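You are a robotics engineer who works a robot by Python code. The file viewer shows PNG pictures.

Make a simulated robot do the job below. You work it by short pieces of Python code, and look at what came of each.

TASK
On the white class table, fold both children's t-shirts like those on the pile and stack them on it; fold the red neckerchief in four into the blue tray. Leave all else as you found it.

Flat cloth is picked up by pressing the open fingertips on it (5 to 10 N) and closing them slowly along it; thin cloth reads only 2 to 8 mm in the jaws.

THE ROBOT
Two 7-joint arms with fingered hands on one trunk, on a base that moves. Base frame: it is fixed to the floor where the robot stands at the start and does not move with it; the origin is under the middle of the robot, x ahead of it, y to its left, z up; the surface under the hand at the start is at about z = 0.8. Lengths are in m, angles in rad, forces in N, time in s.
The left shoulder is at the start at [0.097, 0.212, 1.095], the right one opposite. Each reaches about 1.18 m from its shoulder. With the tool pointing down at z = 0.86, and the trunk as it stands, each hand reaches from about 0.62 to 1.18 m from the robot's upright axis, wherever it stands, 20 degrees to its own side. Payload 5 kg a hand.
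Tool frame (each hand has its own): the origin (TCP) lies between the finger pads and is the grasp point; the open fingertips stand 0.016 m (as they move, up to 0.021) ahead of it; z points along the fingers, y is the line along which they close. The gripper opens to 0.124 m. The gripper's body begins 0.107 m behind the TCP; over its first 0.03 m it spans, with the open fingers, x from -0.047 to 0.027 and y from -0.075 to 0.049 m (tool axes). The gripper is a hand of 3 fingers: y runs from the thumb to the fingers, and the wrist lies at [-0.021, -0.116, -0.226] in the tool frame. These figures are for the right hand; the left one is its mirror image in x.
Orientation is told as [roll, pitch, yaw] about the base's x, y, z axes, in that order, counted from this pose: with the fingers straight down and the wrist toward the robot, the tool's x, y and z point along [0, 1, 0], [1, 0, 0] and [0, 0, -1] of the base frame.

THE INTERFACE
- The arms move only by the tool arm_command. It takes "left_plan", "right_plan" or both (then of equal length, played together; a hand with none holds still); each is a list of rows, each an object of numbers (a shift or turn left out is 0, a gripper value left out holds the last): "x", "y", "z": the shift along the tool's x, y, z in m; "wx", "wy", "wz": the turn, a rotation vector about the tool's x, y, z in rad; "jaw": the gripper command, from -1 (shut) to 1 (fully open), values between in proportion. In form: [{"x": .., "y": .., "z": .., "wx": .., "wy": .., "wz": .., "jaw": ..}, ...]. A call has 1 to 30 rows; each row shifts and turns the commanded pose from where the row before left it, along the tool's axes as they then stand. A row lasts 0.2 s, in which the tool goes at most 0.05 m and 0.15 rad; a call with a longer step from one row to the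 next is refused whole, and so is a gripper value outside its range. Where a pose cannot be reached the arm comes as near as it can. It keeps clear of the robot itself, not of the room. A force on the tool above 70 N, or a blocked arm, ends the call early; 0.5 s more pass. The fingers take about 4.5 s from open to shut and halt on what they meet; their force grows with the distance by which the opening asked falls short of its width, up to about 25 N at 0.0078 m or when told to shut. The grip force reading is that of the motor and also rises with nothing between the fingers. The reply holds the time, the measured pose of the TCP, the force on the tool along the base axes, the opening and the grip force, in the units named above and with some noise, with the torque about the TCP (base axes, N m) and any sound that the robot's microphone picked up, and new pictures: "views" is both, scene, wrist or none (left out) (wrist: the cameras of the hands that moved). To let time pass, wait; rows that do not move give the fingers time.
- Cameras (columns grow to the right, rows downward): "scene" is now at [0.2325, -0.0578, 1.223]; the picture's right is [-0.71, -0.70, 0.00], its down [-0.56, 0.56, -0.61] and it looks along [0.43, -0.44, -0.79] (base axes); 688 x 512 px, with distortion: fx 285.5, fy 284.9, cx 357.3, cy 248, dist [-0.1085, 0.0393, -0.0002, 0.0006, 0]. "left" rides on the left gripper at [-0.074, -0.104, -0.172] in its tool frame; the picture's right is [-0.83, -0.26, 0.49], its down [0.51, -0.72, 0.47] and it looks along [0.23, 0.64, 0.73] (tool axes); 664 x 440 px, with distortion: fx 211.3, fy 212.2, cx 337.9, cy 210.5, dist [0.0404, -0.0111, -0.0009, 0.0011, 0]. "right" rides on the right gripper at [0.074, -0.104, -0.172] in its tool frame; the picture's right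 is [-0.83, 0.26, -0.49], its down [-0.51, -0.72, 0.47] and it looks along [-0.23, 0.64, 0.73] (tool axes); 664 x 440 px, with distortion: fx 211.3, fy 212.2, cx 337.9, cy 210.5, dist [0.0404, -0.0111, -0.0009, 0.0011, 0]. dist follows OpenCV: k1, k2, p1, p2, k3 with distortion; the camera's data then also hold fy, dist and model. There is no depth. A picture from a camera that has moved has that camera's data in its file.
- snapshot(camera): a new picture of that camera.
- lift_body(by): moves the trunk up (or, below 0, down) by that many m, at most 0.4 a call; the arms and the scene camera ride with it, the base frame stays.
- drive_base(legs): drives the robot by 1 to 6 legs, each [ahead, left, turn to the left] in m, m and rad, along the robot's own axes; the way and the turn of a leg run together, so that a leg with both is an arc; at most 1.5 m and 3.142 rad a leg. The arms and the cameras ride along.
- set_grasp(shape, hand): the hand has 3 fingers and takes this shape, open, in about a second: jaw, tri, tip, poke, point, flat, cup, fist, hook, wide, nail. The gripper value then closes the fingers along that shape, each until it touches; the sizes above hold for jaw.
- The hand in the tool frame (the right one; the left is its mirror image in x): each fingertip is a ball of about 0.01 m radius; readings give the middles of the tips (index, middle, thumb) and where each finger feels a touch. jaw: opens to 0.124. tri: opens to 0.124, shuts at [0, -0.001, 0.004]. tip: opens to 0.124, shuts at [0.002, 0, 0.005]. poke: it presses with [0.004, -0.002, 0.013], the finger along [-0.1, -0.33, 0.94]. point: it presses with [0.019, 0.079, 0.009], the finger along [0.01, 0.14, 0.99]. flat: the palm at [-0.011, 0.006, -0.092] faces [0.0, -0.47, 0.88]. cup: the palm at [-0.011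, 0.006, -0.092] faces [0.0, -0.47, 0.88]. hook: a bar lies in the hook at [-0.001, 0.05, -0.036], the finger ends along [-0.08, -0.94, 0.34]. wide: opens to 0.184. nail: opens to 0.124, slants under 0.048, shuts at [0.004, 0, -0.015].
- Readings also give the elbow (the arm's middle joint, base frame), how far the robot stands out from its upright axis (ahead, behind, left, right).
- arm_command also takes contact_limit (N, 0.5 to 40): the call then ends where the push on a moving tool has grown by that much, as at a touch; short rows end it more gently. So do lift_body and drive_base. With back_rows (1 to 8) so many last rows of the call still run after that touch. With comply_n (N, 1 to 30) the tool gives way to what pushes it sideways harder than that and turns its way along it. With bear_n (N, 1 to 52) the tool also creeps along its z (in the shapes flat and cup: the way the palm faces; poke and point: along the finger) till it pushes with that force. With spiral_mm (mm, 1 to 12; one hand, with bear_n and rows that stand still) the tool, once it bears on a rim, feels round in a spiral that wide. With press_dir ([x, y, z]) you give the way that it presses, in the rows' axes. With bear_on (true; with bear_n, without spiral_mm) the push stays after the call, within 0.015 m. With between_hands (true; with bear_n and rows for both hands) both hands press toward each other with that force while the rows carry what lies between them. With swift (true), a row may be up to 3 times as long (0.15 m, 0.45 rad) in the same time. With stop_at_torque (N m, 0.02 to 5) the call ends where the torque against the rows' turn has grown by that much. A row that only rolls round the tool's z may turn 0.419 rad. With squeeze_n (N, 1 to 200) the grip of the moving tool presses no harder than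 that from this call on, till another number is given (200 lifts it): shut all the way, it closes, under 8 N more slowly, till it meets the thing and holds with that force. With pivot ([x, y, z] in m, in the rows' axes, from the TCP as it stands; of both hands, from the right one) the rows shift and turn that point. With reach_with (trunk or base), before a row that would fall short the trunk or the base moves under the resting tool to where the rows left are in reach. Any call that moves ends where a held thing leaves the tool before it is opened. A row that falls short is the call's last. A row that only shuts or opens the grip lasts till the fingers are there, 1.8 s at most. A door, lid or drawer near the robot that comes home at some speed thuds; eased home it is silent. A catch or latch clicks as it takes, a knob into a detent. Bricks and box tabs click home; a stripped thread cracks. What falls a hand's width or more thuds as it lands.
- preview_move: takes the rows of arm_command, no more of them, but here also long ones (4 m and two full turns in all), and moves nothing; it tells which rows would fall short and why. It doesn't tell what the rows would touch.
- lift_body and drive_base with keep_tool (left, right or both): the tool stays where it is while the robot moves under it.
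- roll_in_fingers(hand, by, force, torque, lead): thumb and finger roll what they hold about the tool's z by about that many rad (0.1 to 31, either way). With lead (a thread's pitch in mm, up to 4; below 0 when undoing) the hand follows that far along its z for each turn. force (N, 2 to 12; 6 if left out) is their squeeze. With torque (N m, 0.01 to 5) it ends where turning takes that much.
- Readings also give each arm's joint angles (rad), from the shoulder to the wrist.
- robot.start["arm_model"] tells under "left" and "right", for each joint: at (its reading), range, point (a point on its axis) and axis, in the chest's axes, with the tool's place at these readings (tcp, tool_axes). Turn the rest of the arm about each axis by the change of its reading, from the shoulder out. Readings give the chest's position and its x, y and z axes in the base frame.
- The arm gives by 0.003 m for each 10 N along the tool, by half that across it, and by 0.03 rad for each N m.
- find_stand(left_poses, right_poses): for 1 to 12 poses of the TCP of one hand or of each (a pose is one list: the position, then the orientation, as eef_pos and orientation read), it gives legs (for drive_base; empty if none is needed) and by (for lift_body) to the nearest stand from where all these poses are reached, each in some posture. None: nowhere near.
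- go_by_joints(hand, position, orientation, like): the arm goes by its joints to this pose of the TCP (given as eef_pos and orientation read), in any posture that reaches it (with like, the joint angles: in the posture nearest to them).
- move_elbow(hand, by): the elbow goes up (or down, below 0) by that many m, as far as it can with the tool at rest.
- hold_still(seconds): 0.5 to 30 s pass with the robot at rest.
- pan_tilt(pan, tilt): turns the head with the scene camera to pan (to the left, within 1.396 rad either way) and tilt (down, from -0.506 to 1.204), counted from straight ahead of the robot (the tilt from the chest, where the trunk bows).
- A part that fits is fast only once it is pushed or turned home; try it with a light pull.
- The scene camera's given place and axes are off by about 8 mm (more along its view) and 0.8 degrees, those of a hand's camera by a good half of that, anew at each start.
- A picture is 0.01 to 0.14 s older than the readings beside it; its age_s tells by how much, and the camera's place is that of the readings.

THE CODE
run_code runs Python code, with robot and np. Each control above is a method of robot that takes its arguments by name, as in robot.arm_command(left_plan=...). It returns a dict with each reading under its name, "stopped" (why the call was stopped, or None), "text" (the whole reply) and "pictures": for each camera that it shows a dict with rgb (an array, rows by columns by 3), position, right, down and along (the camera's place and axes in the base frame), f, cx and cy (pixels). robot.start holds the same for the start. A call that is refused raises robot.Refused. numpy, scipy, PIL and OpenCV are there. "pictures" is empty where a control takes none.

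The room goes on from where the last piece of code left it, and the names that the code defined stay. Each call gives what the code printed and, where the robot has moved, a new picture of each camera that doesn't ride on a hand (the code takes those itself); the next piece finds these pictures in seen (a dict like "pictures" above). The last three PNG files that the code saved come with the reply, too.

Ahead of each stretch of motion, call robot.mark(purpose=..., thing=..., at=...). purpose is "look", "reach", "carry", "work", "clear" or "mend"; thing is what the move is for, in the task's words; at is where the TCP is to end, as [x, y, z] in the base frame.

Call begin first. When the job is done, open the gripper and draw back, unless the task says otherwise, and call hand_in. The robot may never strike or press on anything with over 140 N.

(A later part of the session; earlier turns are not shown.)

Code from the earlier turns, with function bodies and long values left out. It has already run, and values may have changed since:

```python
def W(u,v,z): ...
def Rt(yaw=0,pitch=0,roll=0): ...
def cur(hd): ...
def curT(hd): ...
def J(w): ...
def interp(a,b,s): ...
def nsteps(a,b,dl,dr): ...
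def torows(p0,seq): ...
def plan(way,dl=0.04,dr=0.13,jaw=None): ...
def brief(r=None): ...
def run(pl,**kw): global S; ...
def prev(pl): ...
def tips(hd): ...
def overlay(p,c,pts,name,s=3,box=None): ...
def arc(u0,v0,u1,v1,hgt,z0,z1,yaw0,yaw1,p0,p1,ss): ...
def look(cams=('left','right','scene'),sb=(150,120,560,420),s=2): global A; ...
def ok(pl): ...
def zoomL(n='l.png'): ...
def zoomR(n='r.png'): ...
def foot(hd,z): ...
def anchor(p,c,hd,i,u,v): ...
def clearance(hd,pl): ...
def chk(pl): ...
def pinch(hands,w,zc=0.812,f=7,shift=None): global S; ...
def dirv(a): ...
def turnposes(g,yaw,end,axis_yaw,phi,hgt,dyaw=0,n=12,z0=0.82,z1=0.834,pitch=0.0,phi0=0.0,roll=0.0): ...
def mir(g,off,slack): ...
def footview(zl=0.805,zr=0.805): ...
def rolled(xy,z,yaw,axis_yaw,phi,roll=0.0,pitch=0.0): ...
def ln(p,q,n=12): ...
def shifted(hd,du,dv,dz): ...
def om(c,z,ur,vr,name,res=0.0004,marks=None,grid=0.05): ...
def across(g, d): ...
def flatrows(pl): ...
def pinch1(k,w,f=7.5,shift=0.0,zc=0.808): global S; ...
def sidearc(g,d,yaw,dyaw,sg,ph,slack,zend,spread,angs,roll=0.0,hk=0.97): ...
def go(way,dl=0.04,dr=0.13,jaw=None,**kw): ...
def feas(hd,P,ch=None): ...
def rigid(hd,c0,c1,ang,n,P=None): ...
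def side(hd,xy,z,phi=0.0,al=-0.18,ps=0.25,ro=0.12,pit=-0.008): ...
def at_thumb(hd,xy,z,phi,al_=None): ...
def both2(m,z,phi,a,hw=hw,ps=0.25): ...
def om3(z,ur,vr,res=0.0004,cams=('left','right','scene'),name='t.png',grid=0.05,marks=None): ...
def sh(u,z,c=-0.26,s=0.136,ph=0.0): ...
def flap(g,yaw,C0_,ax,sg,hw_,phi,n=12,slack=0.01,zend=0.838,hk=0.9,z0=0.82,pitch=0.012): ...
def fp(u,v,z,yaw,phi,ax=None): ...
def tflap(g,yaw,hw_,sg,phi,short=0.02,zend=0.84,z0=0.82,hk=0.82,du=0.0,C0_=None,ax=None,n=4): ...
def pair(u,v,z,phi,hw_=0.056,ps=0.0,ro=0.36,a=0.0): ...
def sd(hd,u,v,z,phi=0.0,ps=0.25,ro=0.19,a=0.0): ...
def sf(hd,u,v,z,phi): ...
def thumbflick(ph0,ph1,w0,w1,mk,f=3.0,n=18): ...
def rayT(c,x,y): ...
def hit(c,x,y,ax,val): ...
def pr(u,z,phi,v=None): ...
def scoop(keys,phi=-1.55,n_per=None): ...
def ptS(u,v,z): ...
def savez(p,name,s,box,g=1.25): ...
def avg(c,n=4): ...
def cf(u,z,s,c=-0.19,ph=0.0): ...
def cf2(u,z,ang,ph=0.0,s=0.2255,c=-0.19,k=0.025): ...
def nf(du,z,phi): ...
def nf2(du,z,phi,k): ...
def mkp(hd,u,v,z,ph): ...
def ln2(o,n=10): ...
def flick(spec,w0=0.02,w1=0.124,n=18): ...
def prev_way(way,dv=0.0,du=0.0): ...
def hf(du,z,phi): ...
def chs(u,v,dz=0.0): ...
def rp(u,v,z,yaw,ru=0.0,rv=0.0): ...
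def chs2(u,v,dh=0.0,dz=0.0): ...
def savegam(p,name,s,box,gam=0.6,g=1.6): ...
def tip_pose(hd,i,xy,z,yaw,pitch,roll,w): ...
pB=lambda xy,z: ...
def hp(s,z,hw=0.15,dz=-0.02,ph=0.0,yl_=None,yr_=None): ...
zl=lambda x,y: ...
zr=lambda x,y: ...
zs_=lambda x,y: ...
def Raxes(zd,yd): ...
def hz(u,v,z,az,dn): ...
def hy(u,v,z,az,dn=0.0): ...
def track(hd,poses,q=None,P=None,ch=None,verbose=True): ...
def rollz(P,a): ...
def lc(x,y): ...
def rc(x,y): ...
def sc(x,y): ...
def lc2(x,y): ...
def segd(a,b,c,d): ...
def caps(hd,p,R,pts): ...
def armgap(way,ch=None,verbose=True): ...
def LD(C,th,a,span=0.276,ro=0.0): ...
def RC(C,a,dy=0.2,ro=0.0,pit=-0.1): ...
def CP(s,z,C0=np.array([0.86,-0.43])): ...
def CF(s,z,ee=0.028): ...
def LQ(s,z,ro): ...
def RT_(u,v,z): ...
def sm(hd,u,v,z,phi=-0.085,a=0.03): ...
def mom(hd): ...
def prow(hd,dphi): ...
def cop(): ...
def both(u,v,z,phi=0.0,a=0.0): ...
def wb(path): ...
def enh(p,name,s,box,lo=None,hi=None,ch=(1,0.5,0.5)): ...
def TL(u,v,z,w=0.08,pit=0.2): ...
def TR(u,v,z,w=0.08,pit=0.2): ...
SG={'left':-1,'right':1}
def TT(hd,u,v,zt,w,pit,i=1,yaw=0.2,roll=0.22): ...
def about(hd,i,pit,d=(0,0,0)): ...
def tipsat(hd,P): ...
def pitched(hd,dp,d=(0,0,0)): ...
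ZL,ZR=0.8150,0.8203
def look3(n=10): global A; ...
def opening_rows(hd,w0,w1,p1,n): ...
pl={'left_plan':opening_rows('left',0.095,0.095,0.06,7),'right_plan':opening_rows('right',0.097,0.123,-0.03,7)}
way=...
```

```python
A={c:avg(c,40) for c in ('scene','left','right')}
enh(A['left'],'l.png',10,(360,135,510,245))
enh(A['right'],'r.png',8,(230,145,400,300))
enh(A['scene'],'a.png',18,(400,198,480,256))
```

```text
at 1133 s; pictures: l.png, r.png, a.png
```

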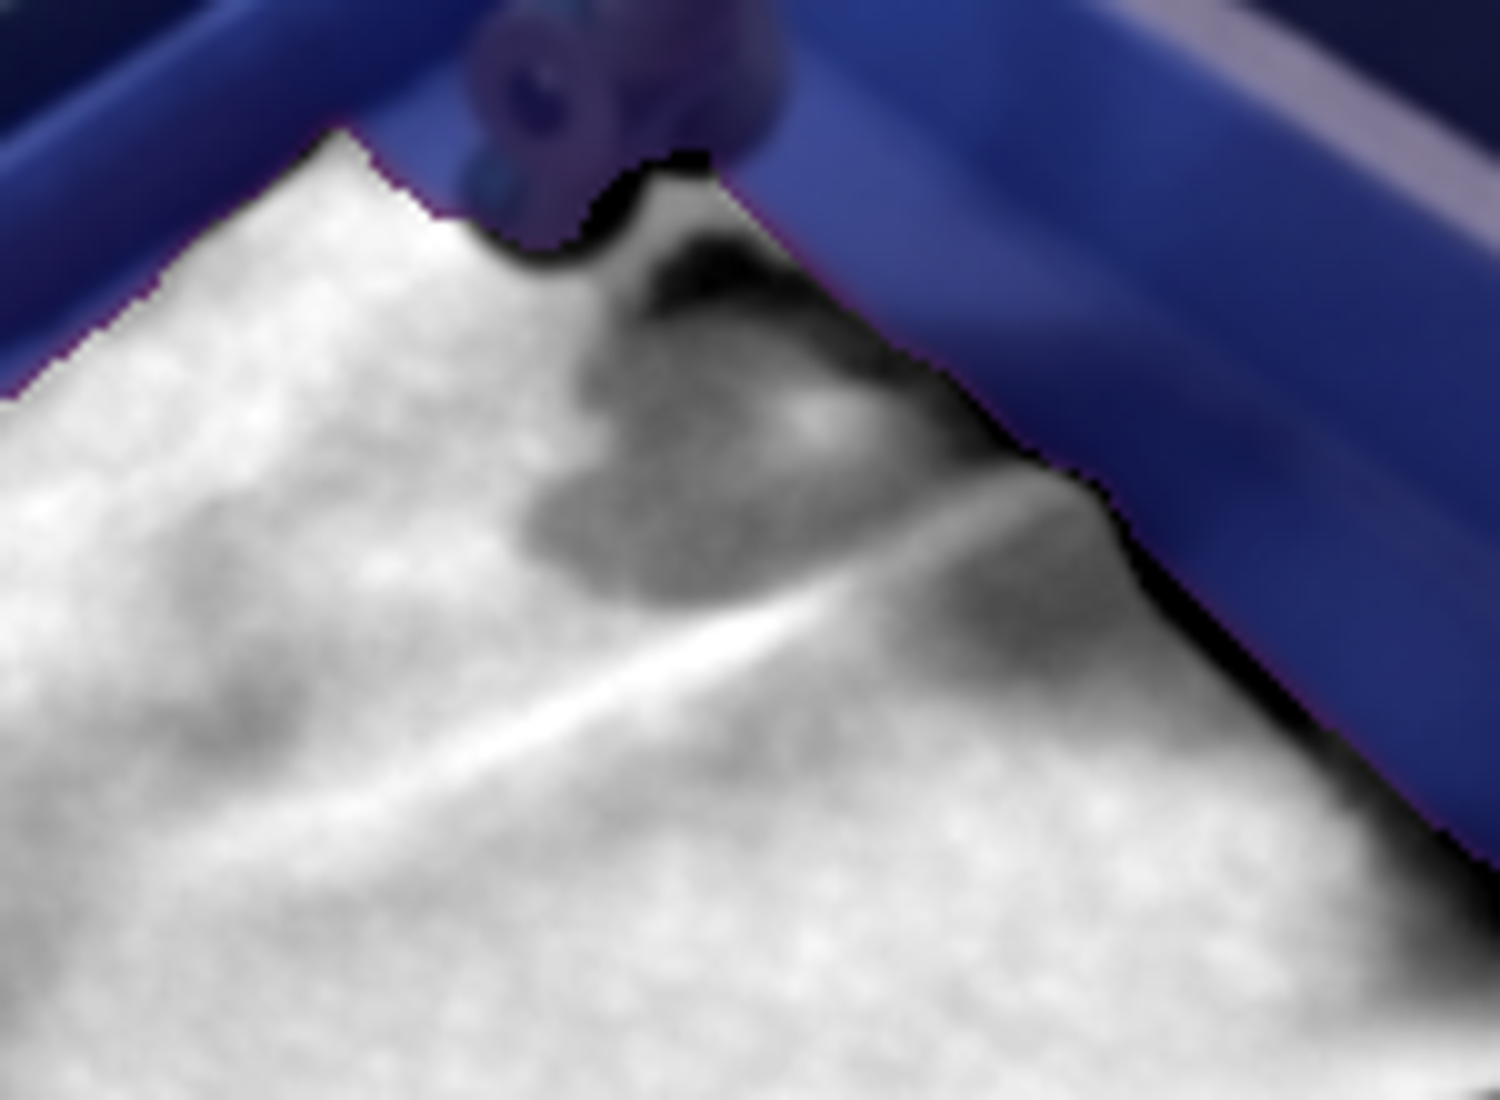

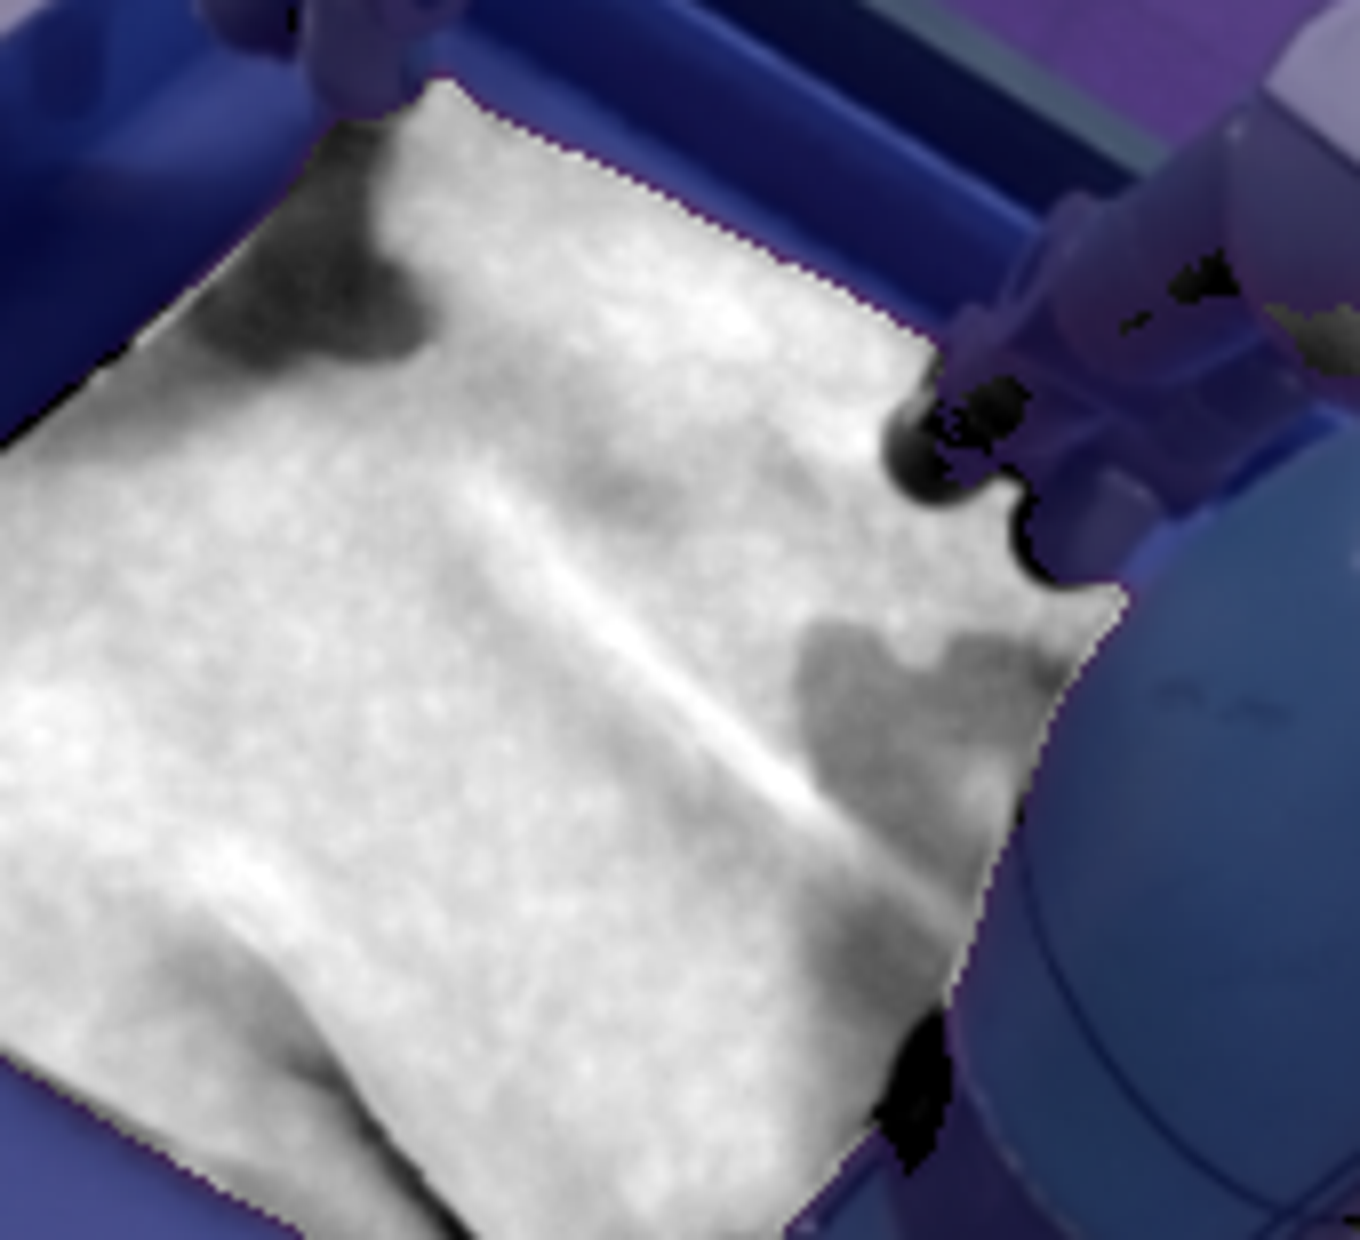

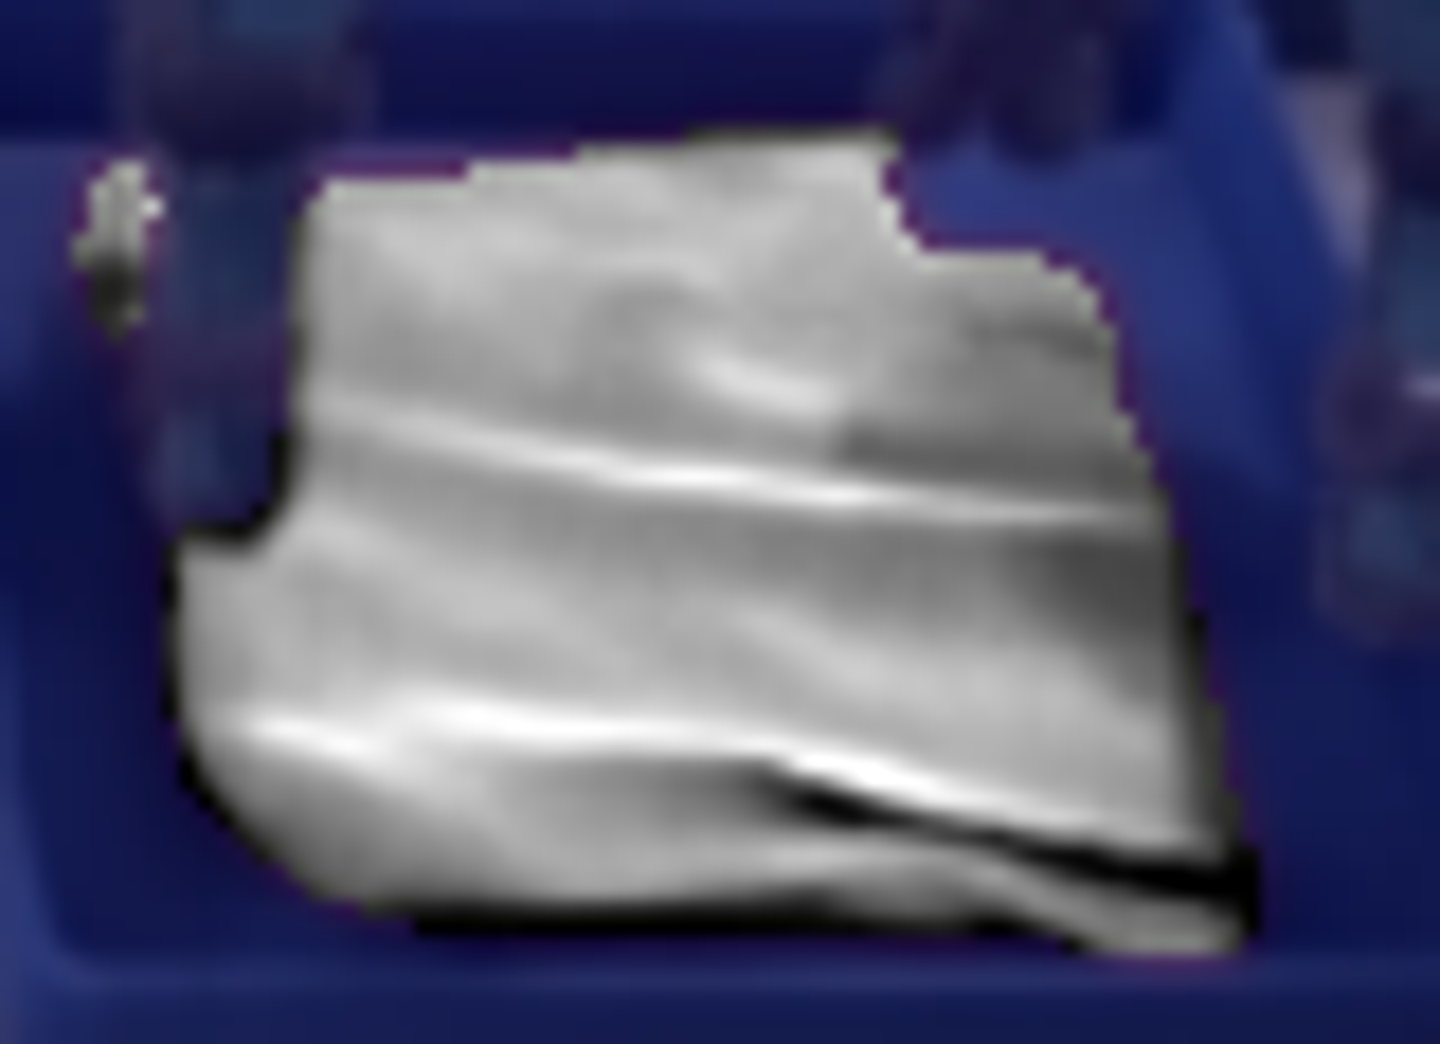

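```python
robot.mark(purpose='mend',thing='red neckerchief',at=list(map(float,TT('right',0.95,-0.808,ZR+0.002,0.05,0.2)[0])))
way={'right':[TT('right',0.925,-0.806,ZR+0.05,0.085,0.2),TT('right',0.893,-0.808,ZR+0.022,0.05,0.2),TT('right',0.893,-0.808,ZR+0.0025,0.05,0.2),TT('right',0.925,-0.808,ZR+0.0022,0.05,0.2)]}
go(way,dl=[0.0025,0.0045,0.006,0.005],jaw={'right':J(0.05)})
print(tips('right'))
look3(16)
```

```text
reach True {'right': (0.051, 'palm', 'tray', 24)}
t 1138.7 stopped None
  left [ 0.8946 -0.653   0.8882 -0.196   0.171  -0.216 ] F [1.0, -0.3, -0.6] w 0.0942 g 0.1 elb [ 0.53 -0.25  1.06]
  right [ 0.89   -0.8003  0.8375  0.204   0.202   0.223 ] F [0.7, 0.4, 0.7] w 0.0498 g 0.1 elb [ 0.41 -1.02  1.1 ]
[[ 0.9213 -0.784   0.8277]
 [ 0.9233 -0.8072  0.8228]
 [ 0.8555 -0.8067  0.8408]]
at 1139 s; pictures: scene, t.png, l.png, r.png
```

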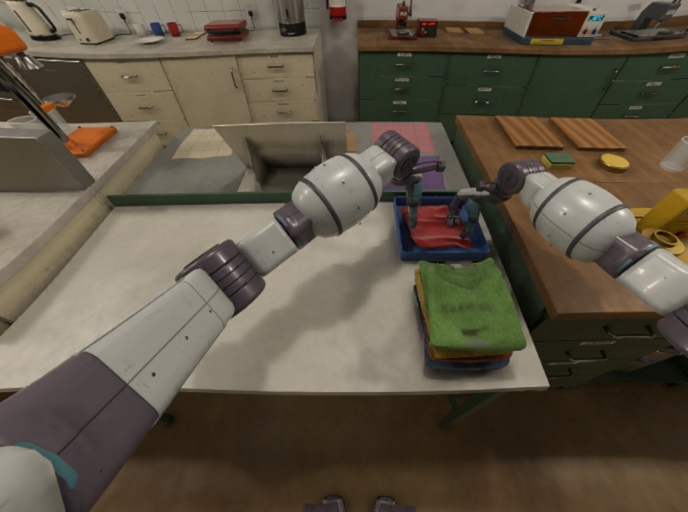

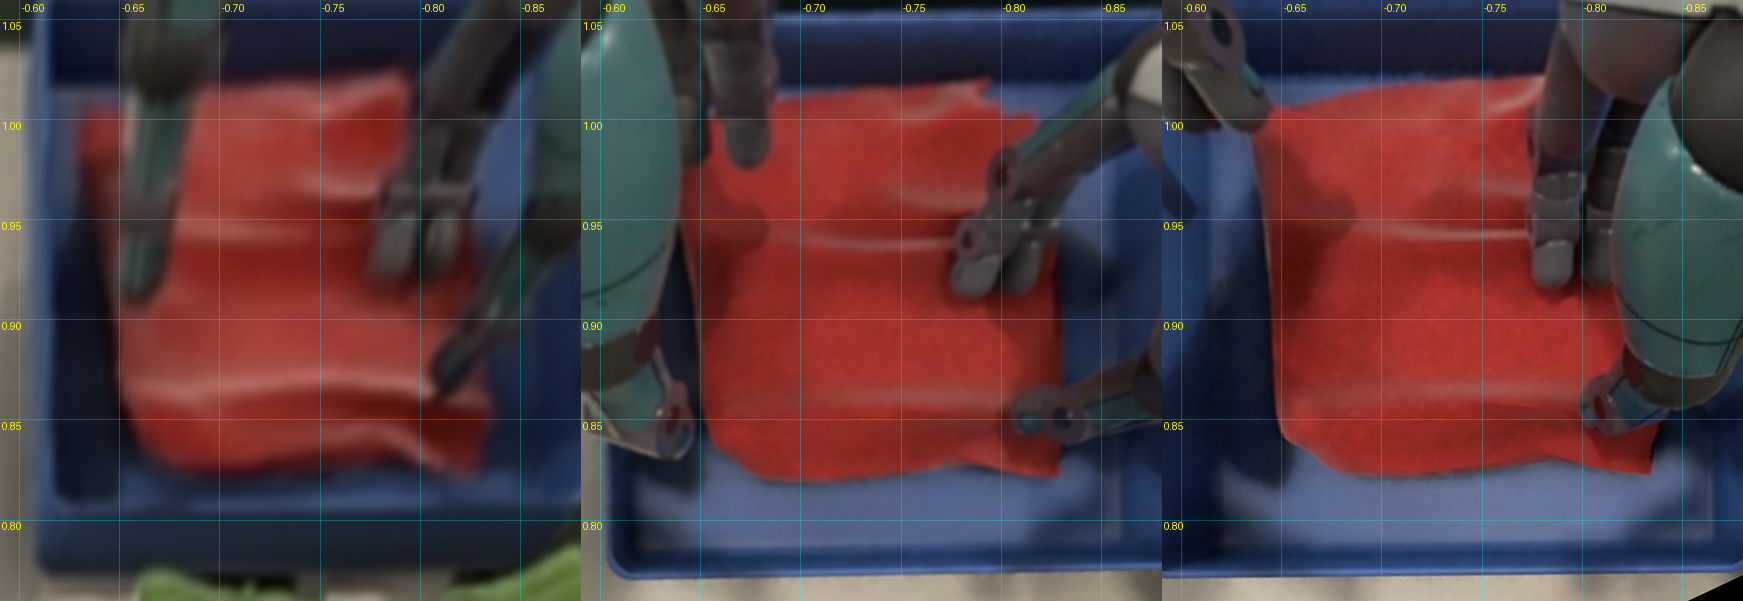

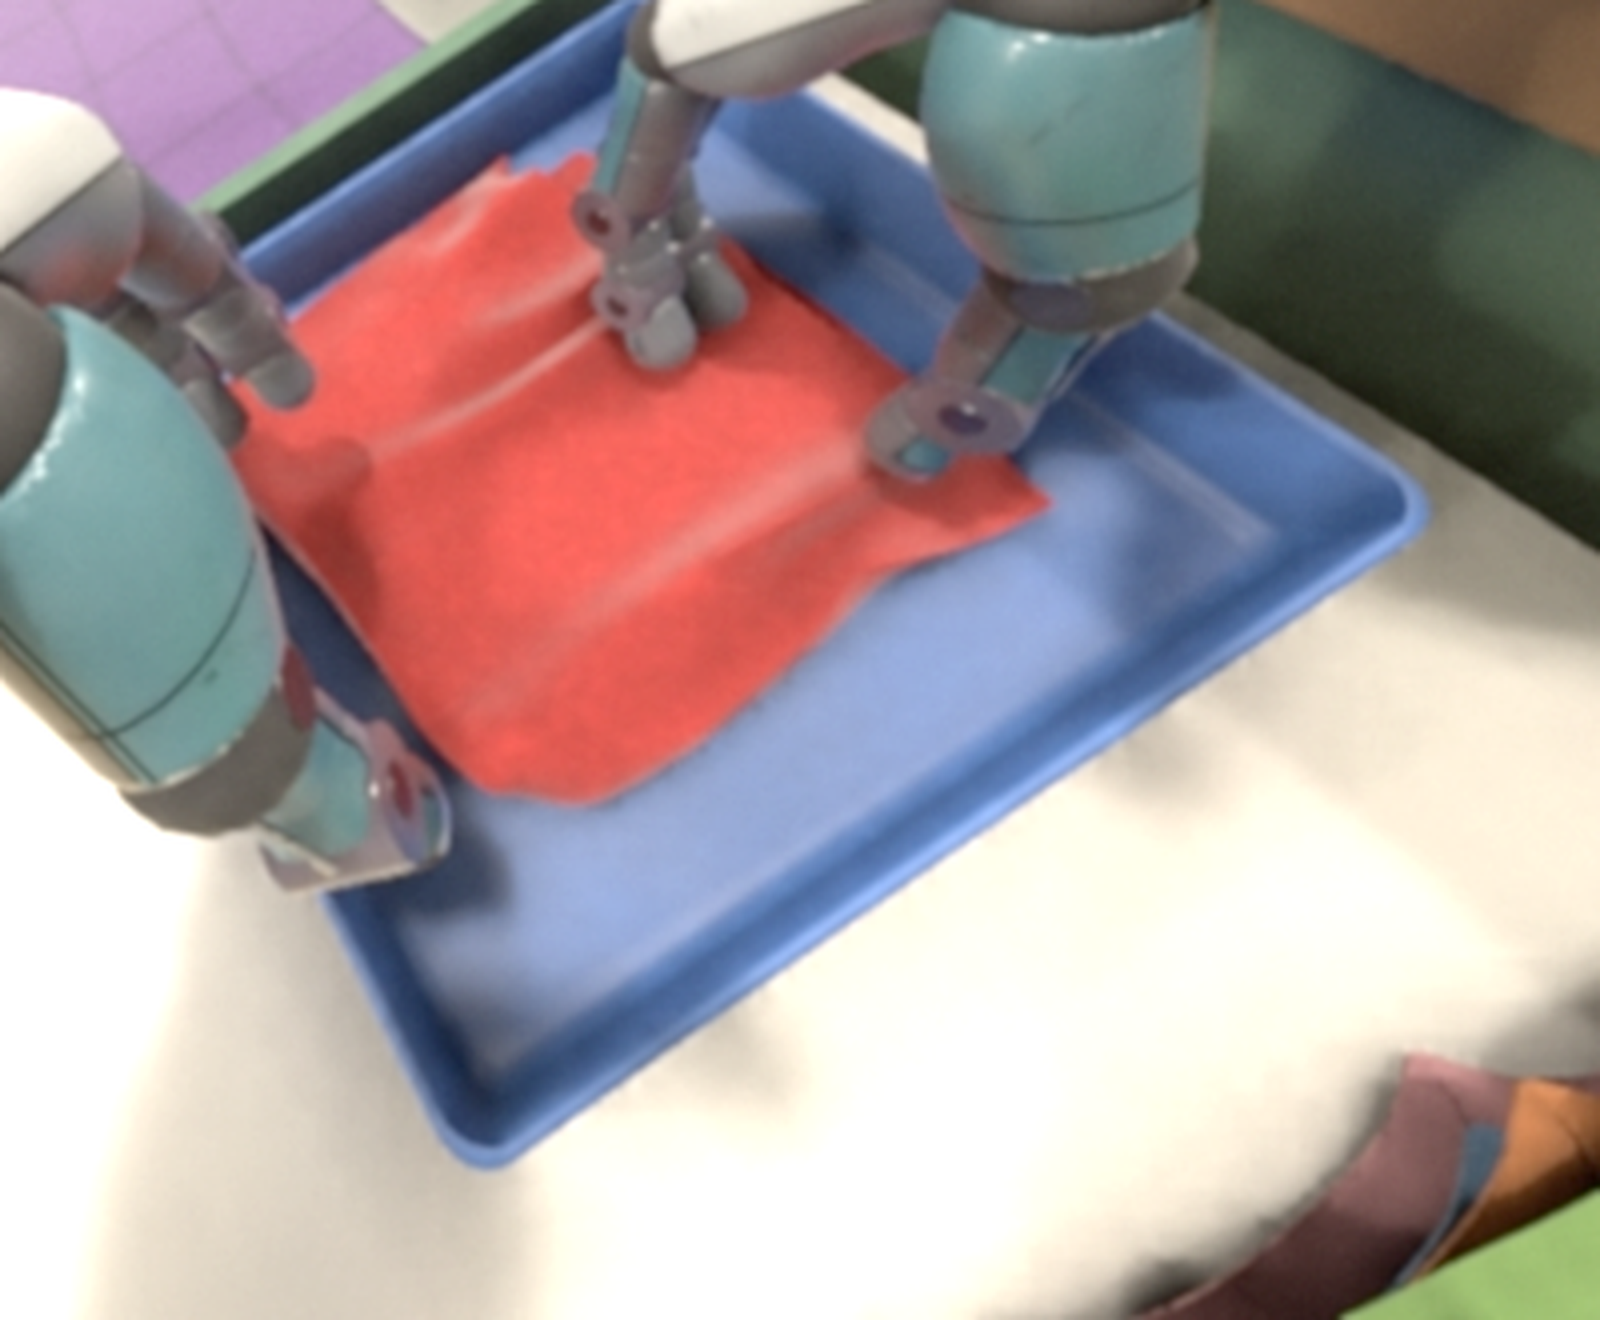

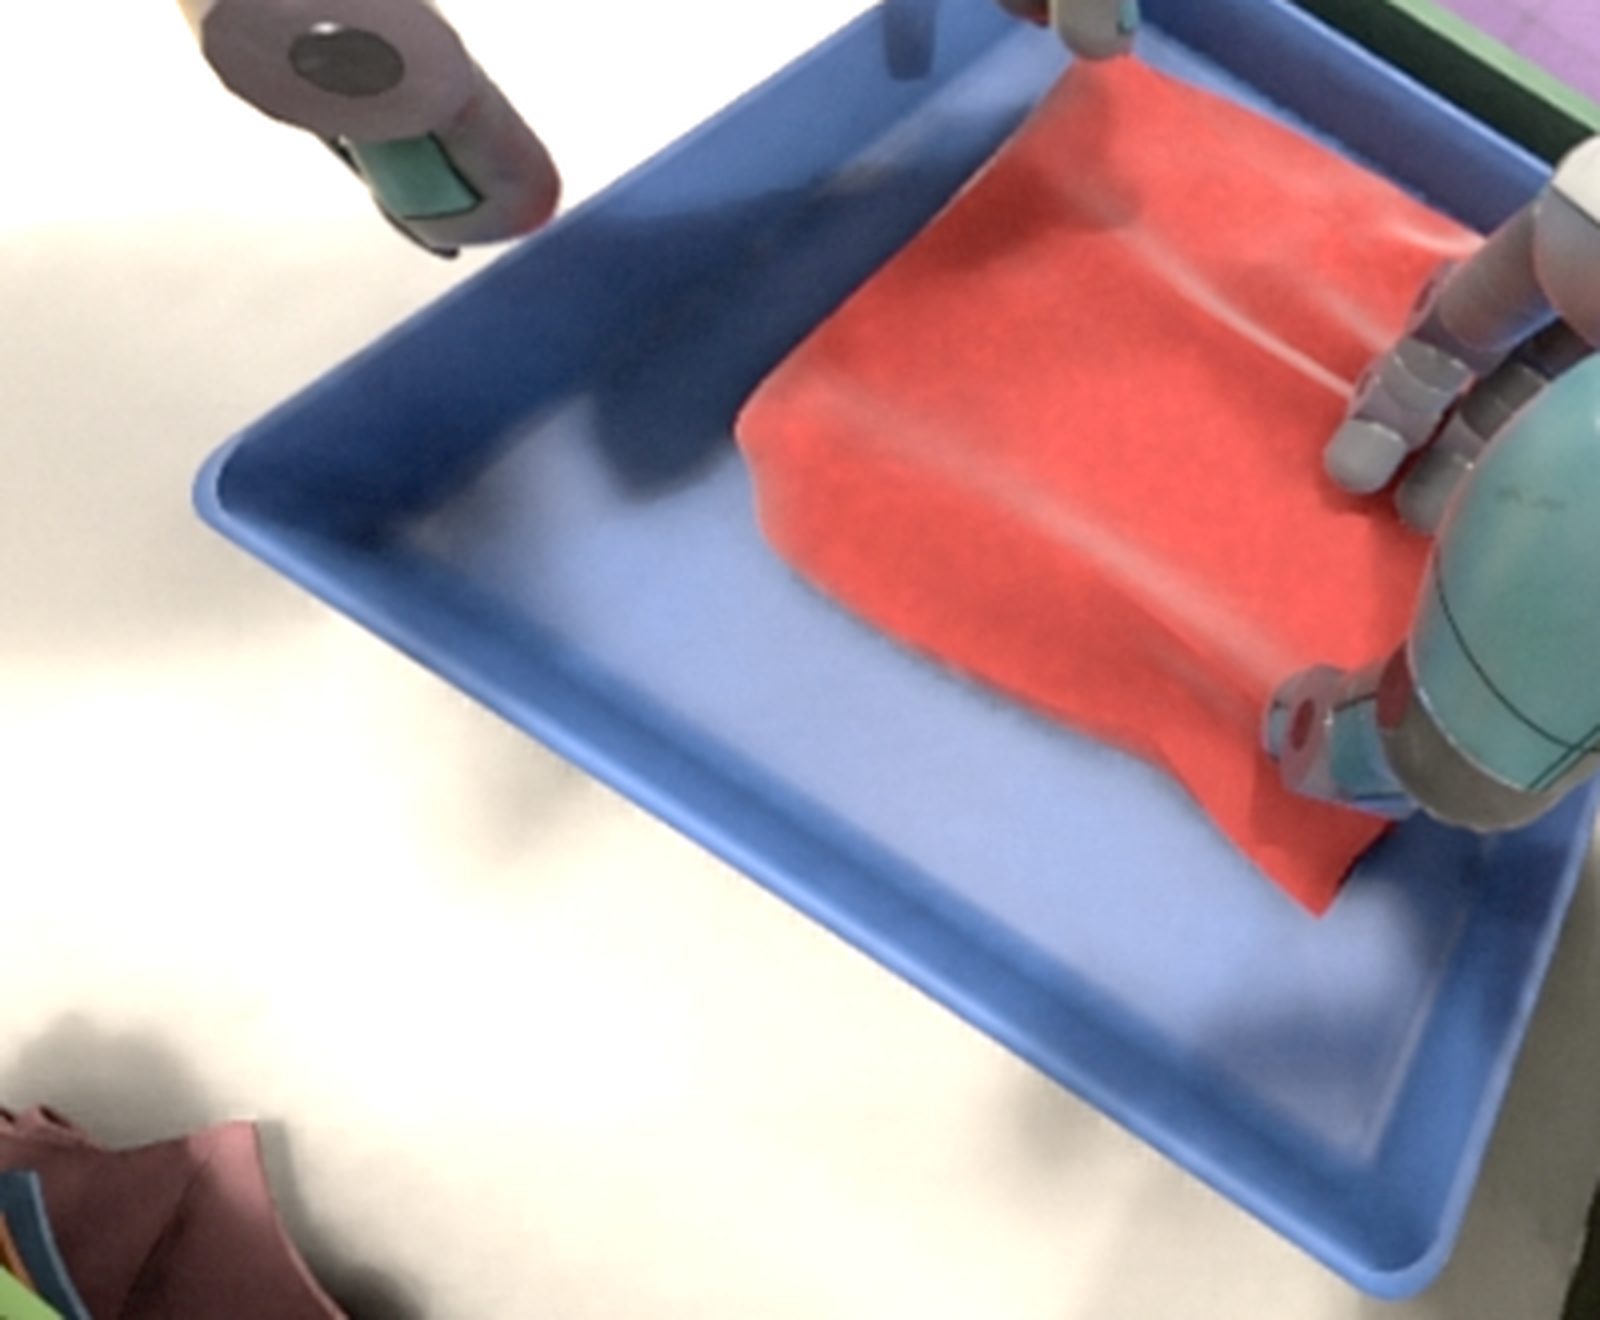

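```python
robot.mark(purpose='clear',thing='red neckerchief',at=list(map(float,W(0.86,-0.83,0.92))))
way={'right':[shifted('right',0,0,0.018),shifted('right',-0.035,-0.035,0.085)]}
go(way,dl=[0.007,0.018],jaw={'right':[None,J(0.08)]})
A={c:avg(c,30) for c in ('scene','left','right')}
om3(0.811,(0.76,1.06),(-0.88,-0.59),0.0005,cams=('scene','left','right'))
savegam(A['left'],'l.png',4,(264,110,664,440),0.75,1.6); enh(A['left'],'r.png',8,(325,135,545,320))
```

```text
reach True {'right': (0.037, 'fore', 'jig', 7)}
t 1141.0 stopped None
  left [ 0.8947 -0.6529  0.8879 -0.196   0.173  -0.216 ] F [0.8, -0.1, -0.5] w 0.0942 g 0.2 elb [ 0.53 -0.25  1.06]
  right [ 0.8555 -0.8346  0.9223  0.204   0.201   0.221 ] F [1.0, 0.6, 0.7] w 0.0779 g 0.0 elb [ 0.38 -1.07  1.14]
at 1141 s; pictures: scene, t.png, l.png, r.png
```

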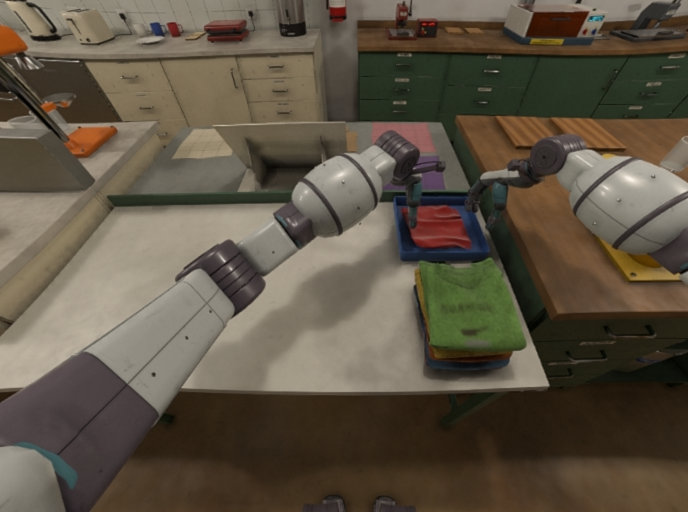

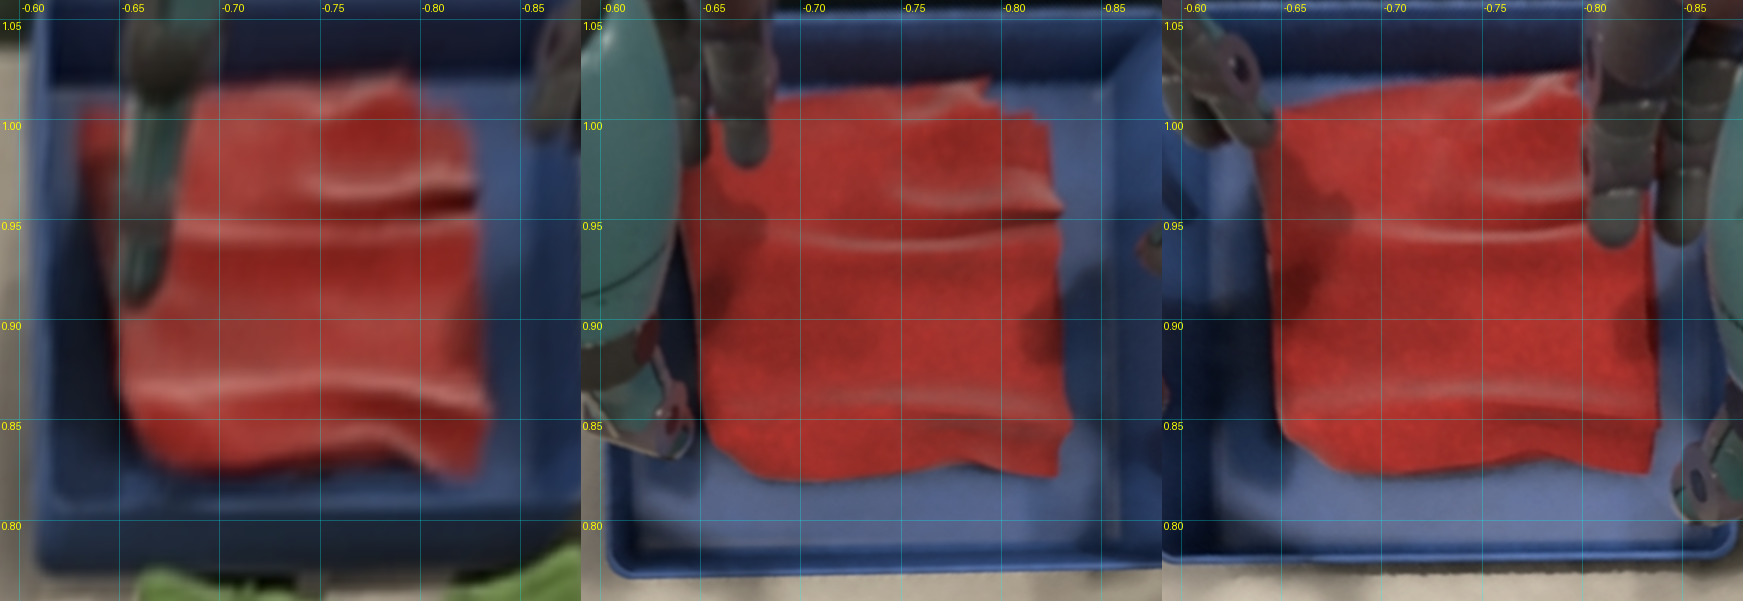

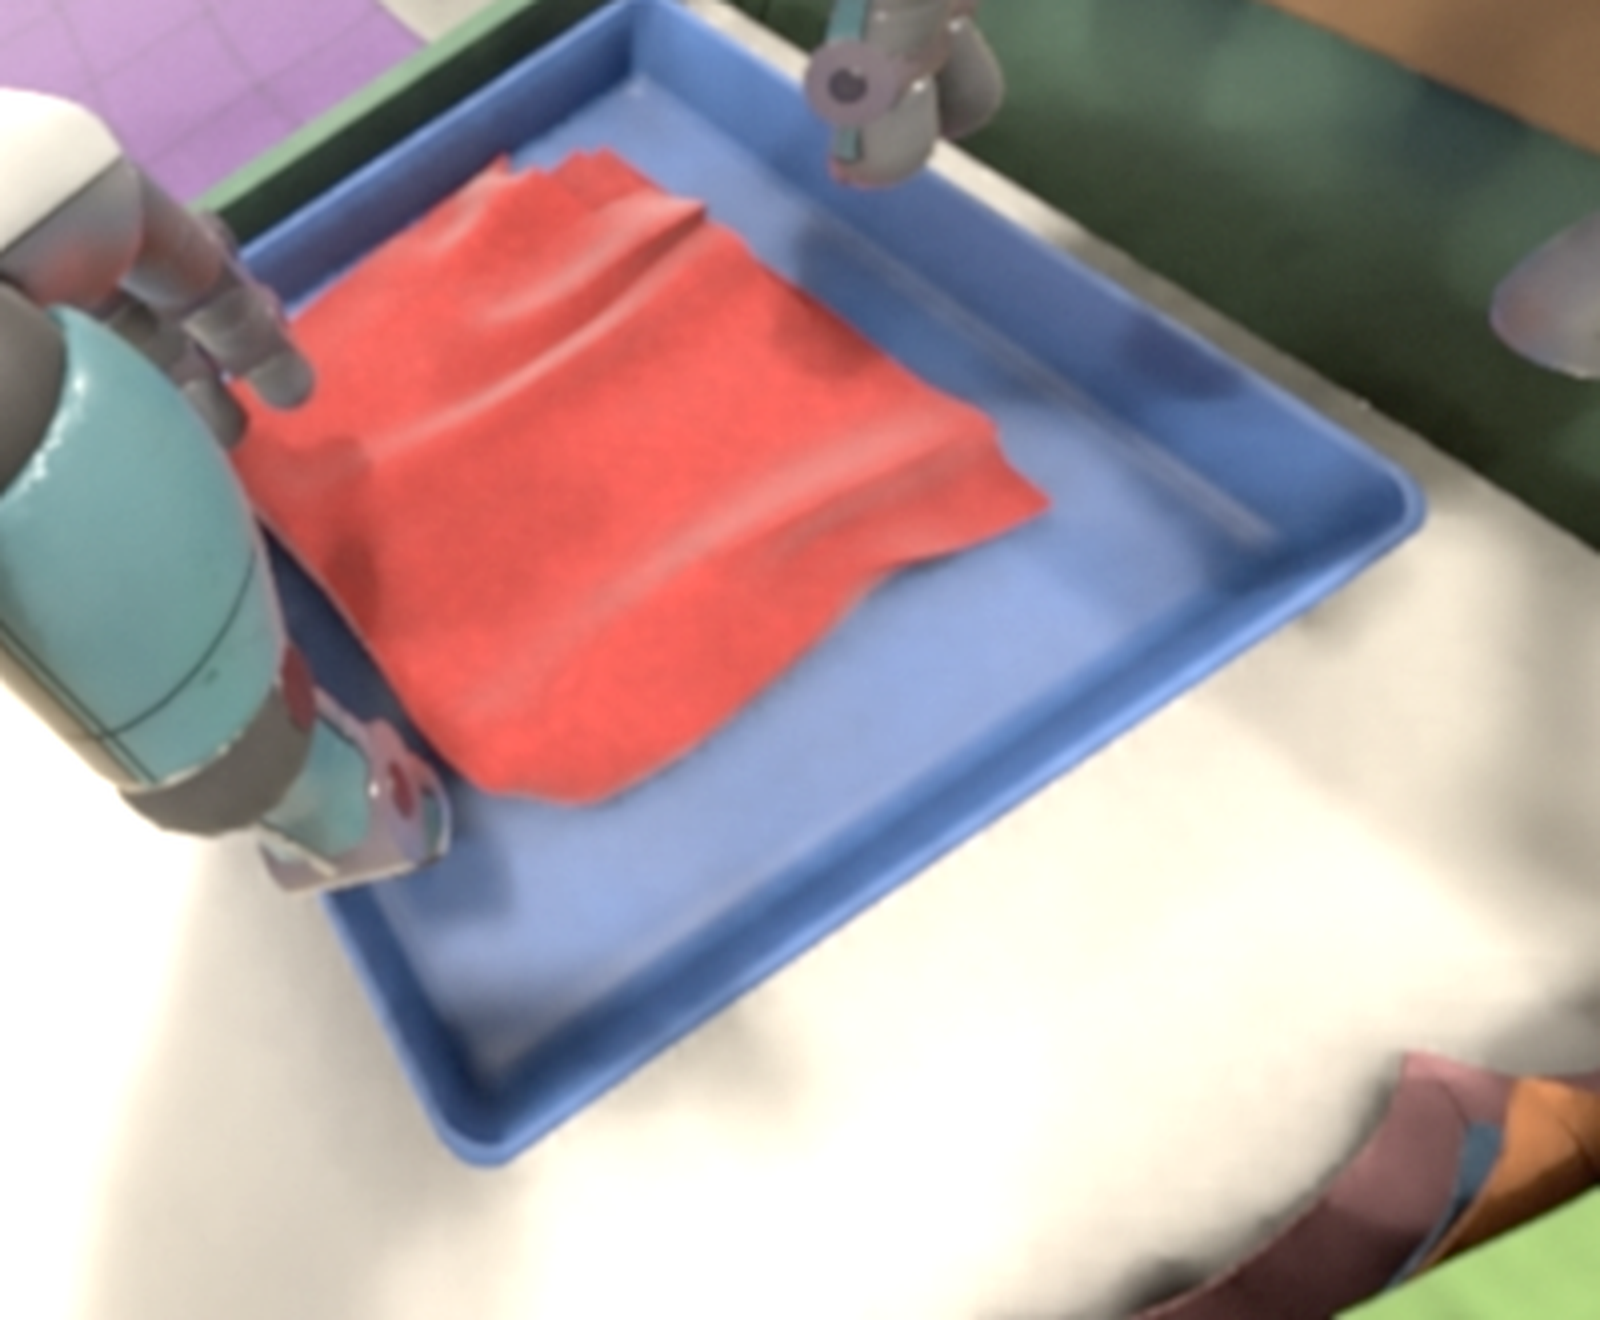

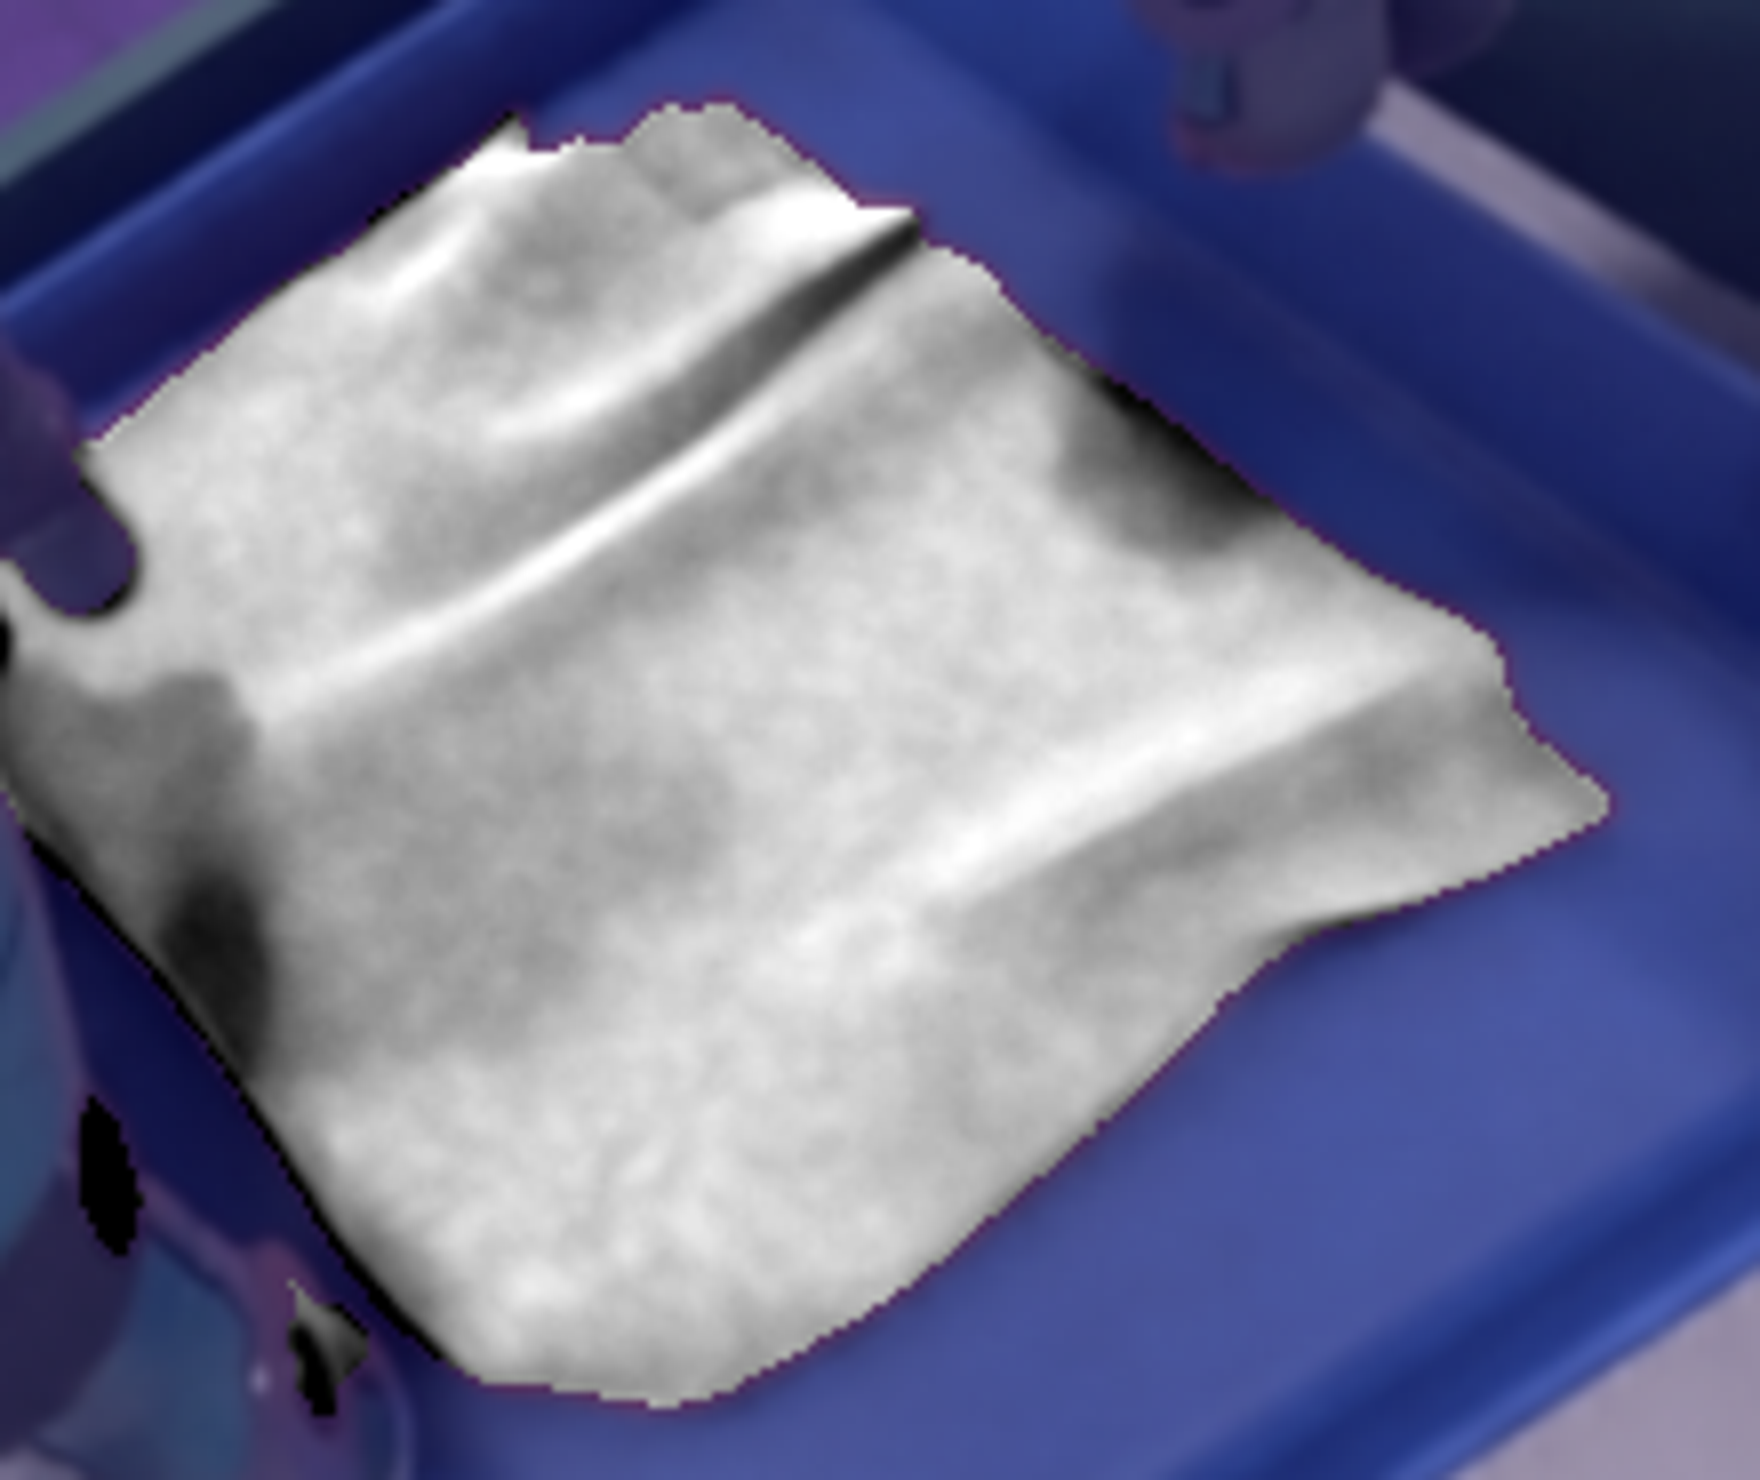

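```python
robot.mark(purpose='mend',thing='red neckerchief',at=list(map(float,TT('right',0.975,-0.81,ZR+0.003,0.06,0.2)[0])))
way={'right':[TT('right',0.915,-0.818,ZR+0.04,0.06,0.2),TT('right',0.921,-0.811,ZR+0.012,0.06,0.2),TT('right',0.926,-0.811,ZR+0.0032,0.06,0.2),TT('right',0.972,-0.811,ZR+0.003,0.06,0.2)]}
go(way,dl=[0.012,0.009,0.005,0.0055],jaw={'right':J(0.06)})
print(tips('right'))
robot.mark(purpose='clear',thing='red neckerchief',at=list(map(float,W(0.87,-0.82,0.92))))
way={'right':[shifted('right',0,0,0.02),shifted('right',-0.05,-0.02,0.085)]}
go(way,dl=[0.007,0.018],jaw={'right':[None,J(0.085)]})
A={c:avg(c,30) for c in ('scene','left','right')}
om3(0.811,(0.76,1.06),(-0.88,-0.59),0.0005,cams=('scene','left','right'))
savegam(A['left'],'l.png',4,(264,110,664,440),0.75,1.6); enh(A['left'],'r.png',8,(325,135,545,320))
```

```text
reach True {'right': (0.042, 'fore', 'jig', 0)}
t 1145.6 stopped None
  left [ 0.8945 -0.653   0.8882 -0.196   0.171  -0.216 ] F [0.9, -0.1, -0.3] w 0.0942 g 0.1 elb [ 0.53 -0.25  1.06]
  right [ 0.932  -0.8054  0.8394  0.193   0.204   0.216 ] F [0.6, 0.5, 1.1] w 0.0593 g 0.0 elb [ 0.45 -0.99  1.11]
[[ 0.966  -0.7891  0.8281]
 [ 0.9715 -0.8116  0.8232]
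 [ 0.8921 -0.813   0.8448]]
reach True {'right': (0.052, 'fore', 'jig', 7)}
t 1147.9 stopped None
  left [ 0.8947 -0.6529  0.8879 -0.196   0.173  -0.216 ] F [1.0, -0.3, -0.5] w 0.0942 g 0.1 elb [ 0.53 -0.25  1.06]
  right [ 0.8818 -0.8255  0.9238  0.193   0.204   0.216 ] F [1.1, 0.2, 0.6] w 0.0813 g 0.0 elb [ 0.41 -1.05  1.14]
at 1148 s; pictures: scene, t.png, l.png, r.png
```

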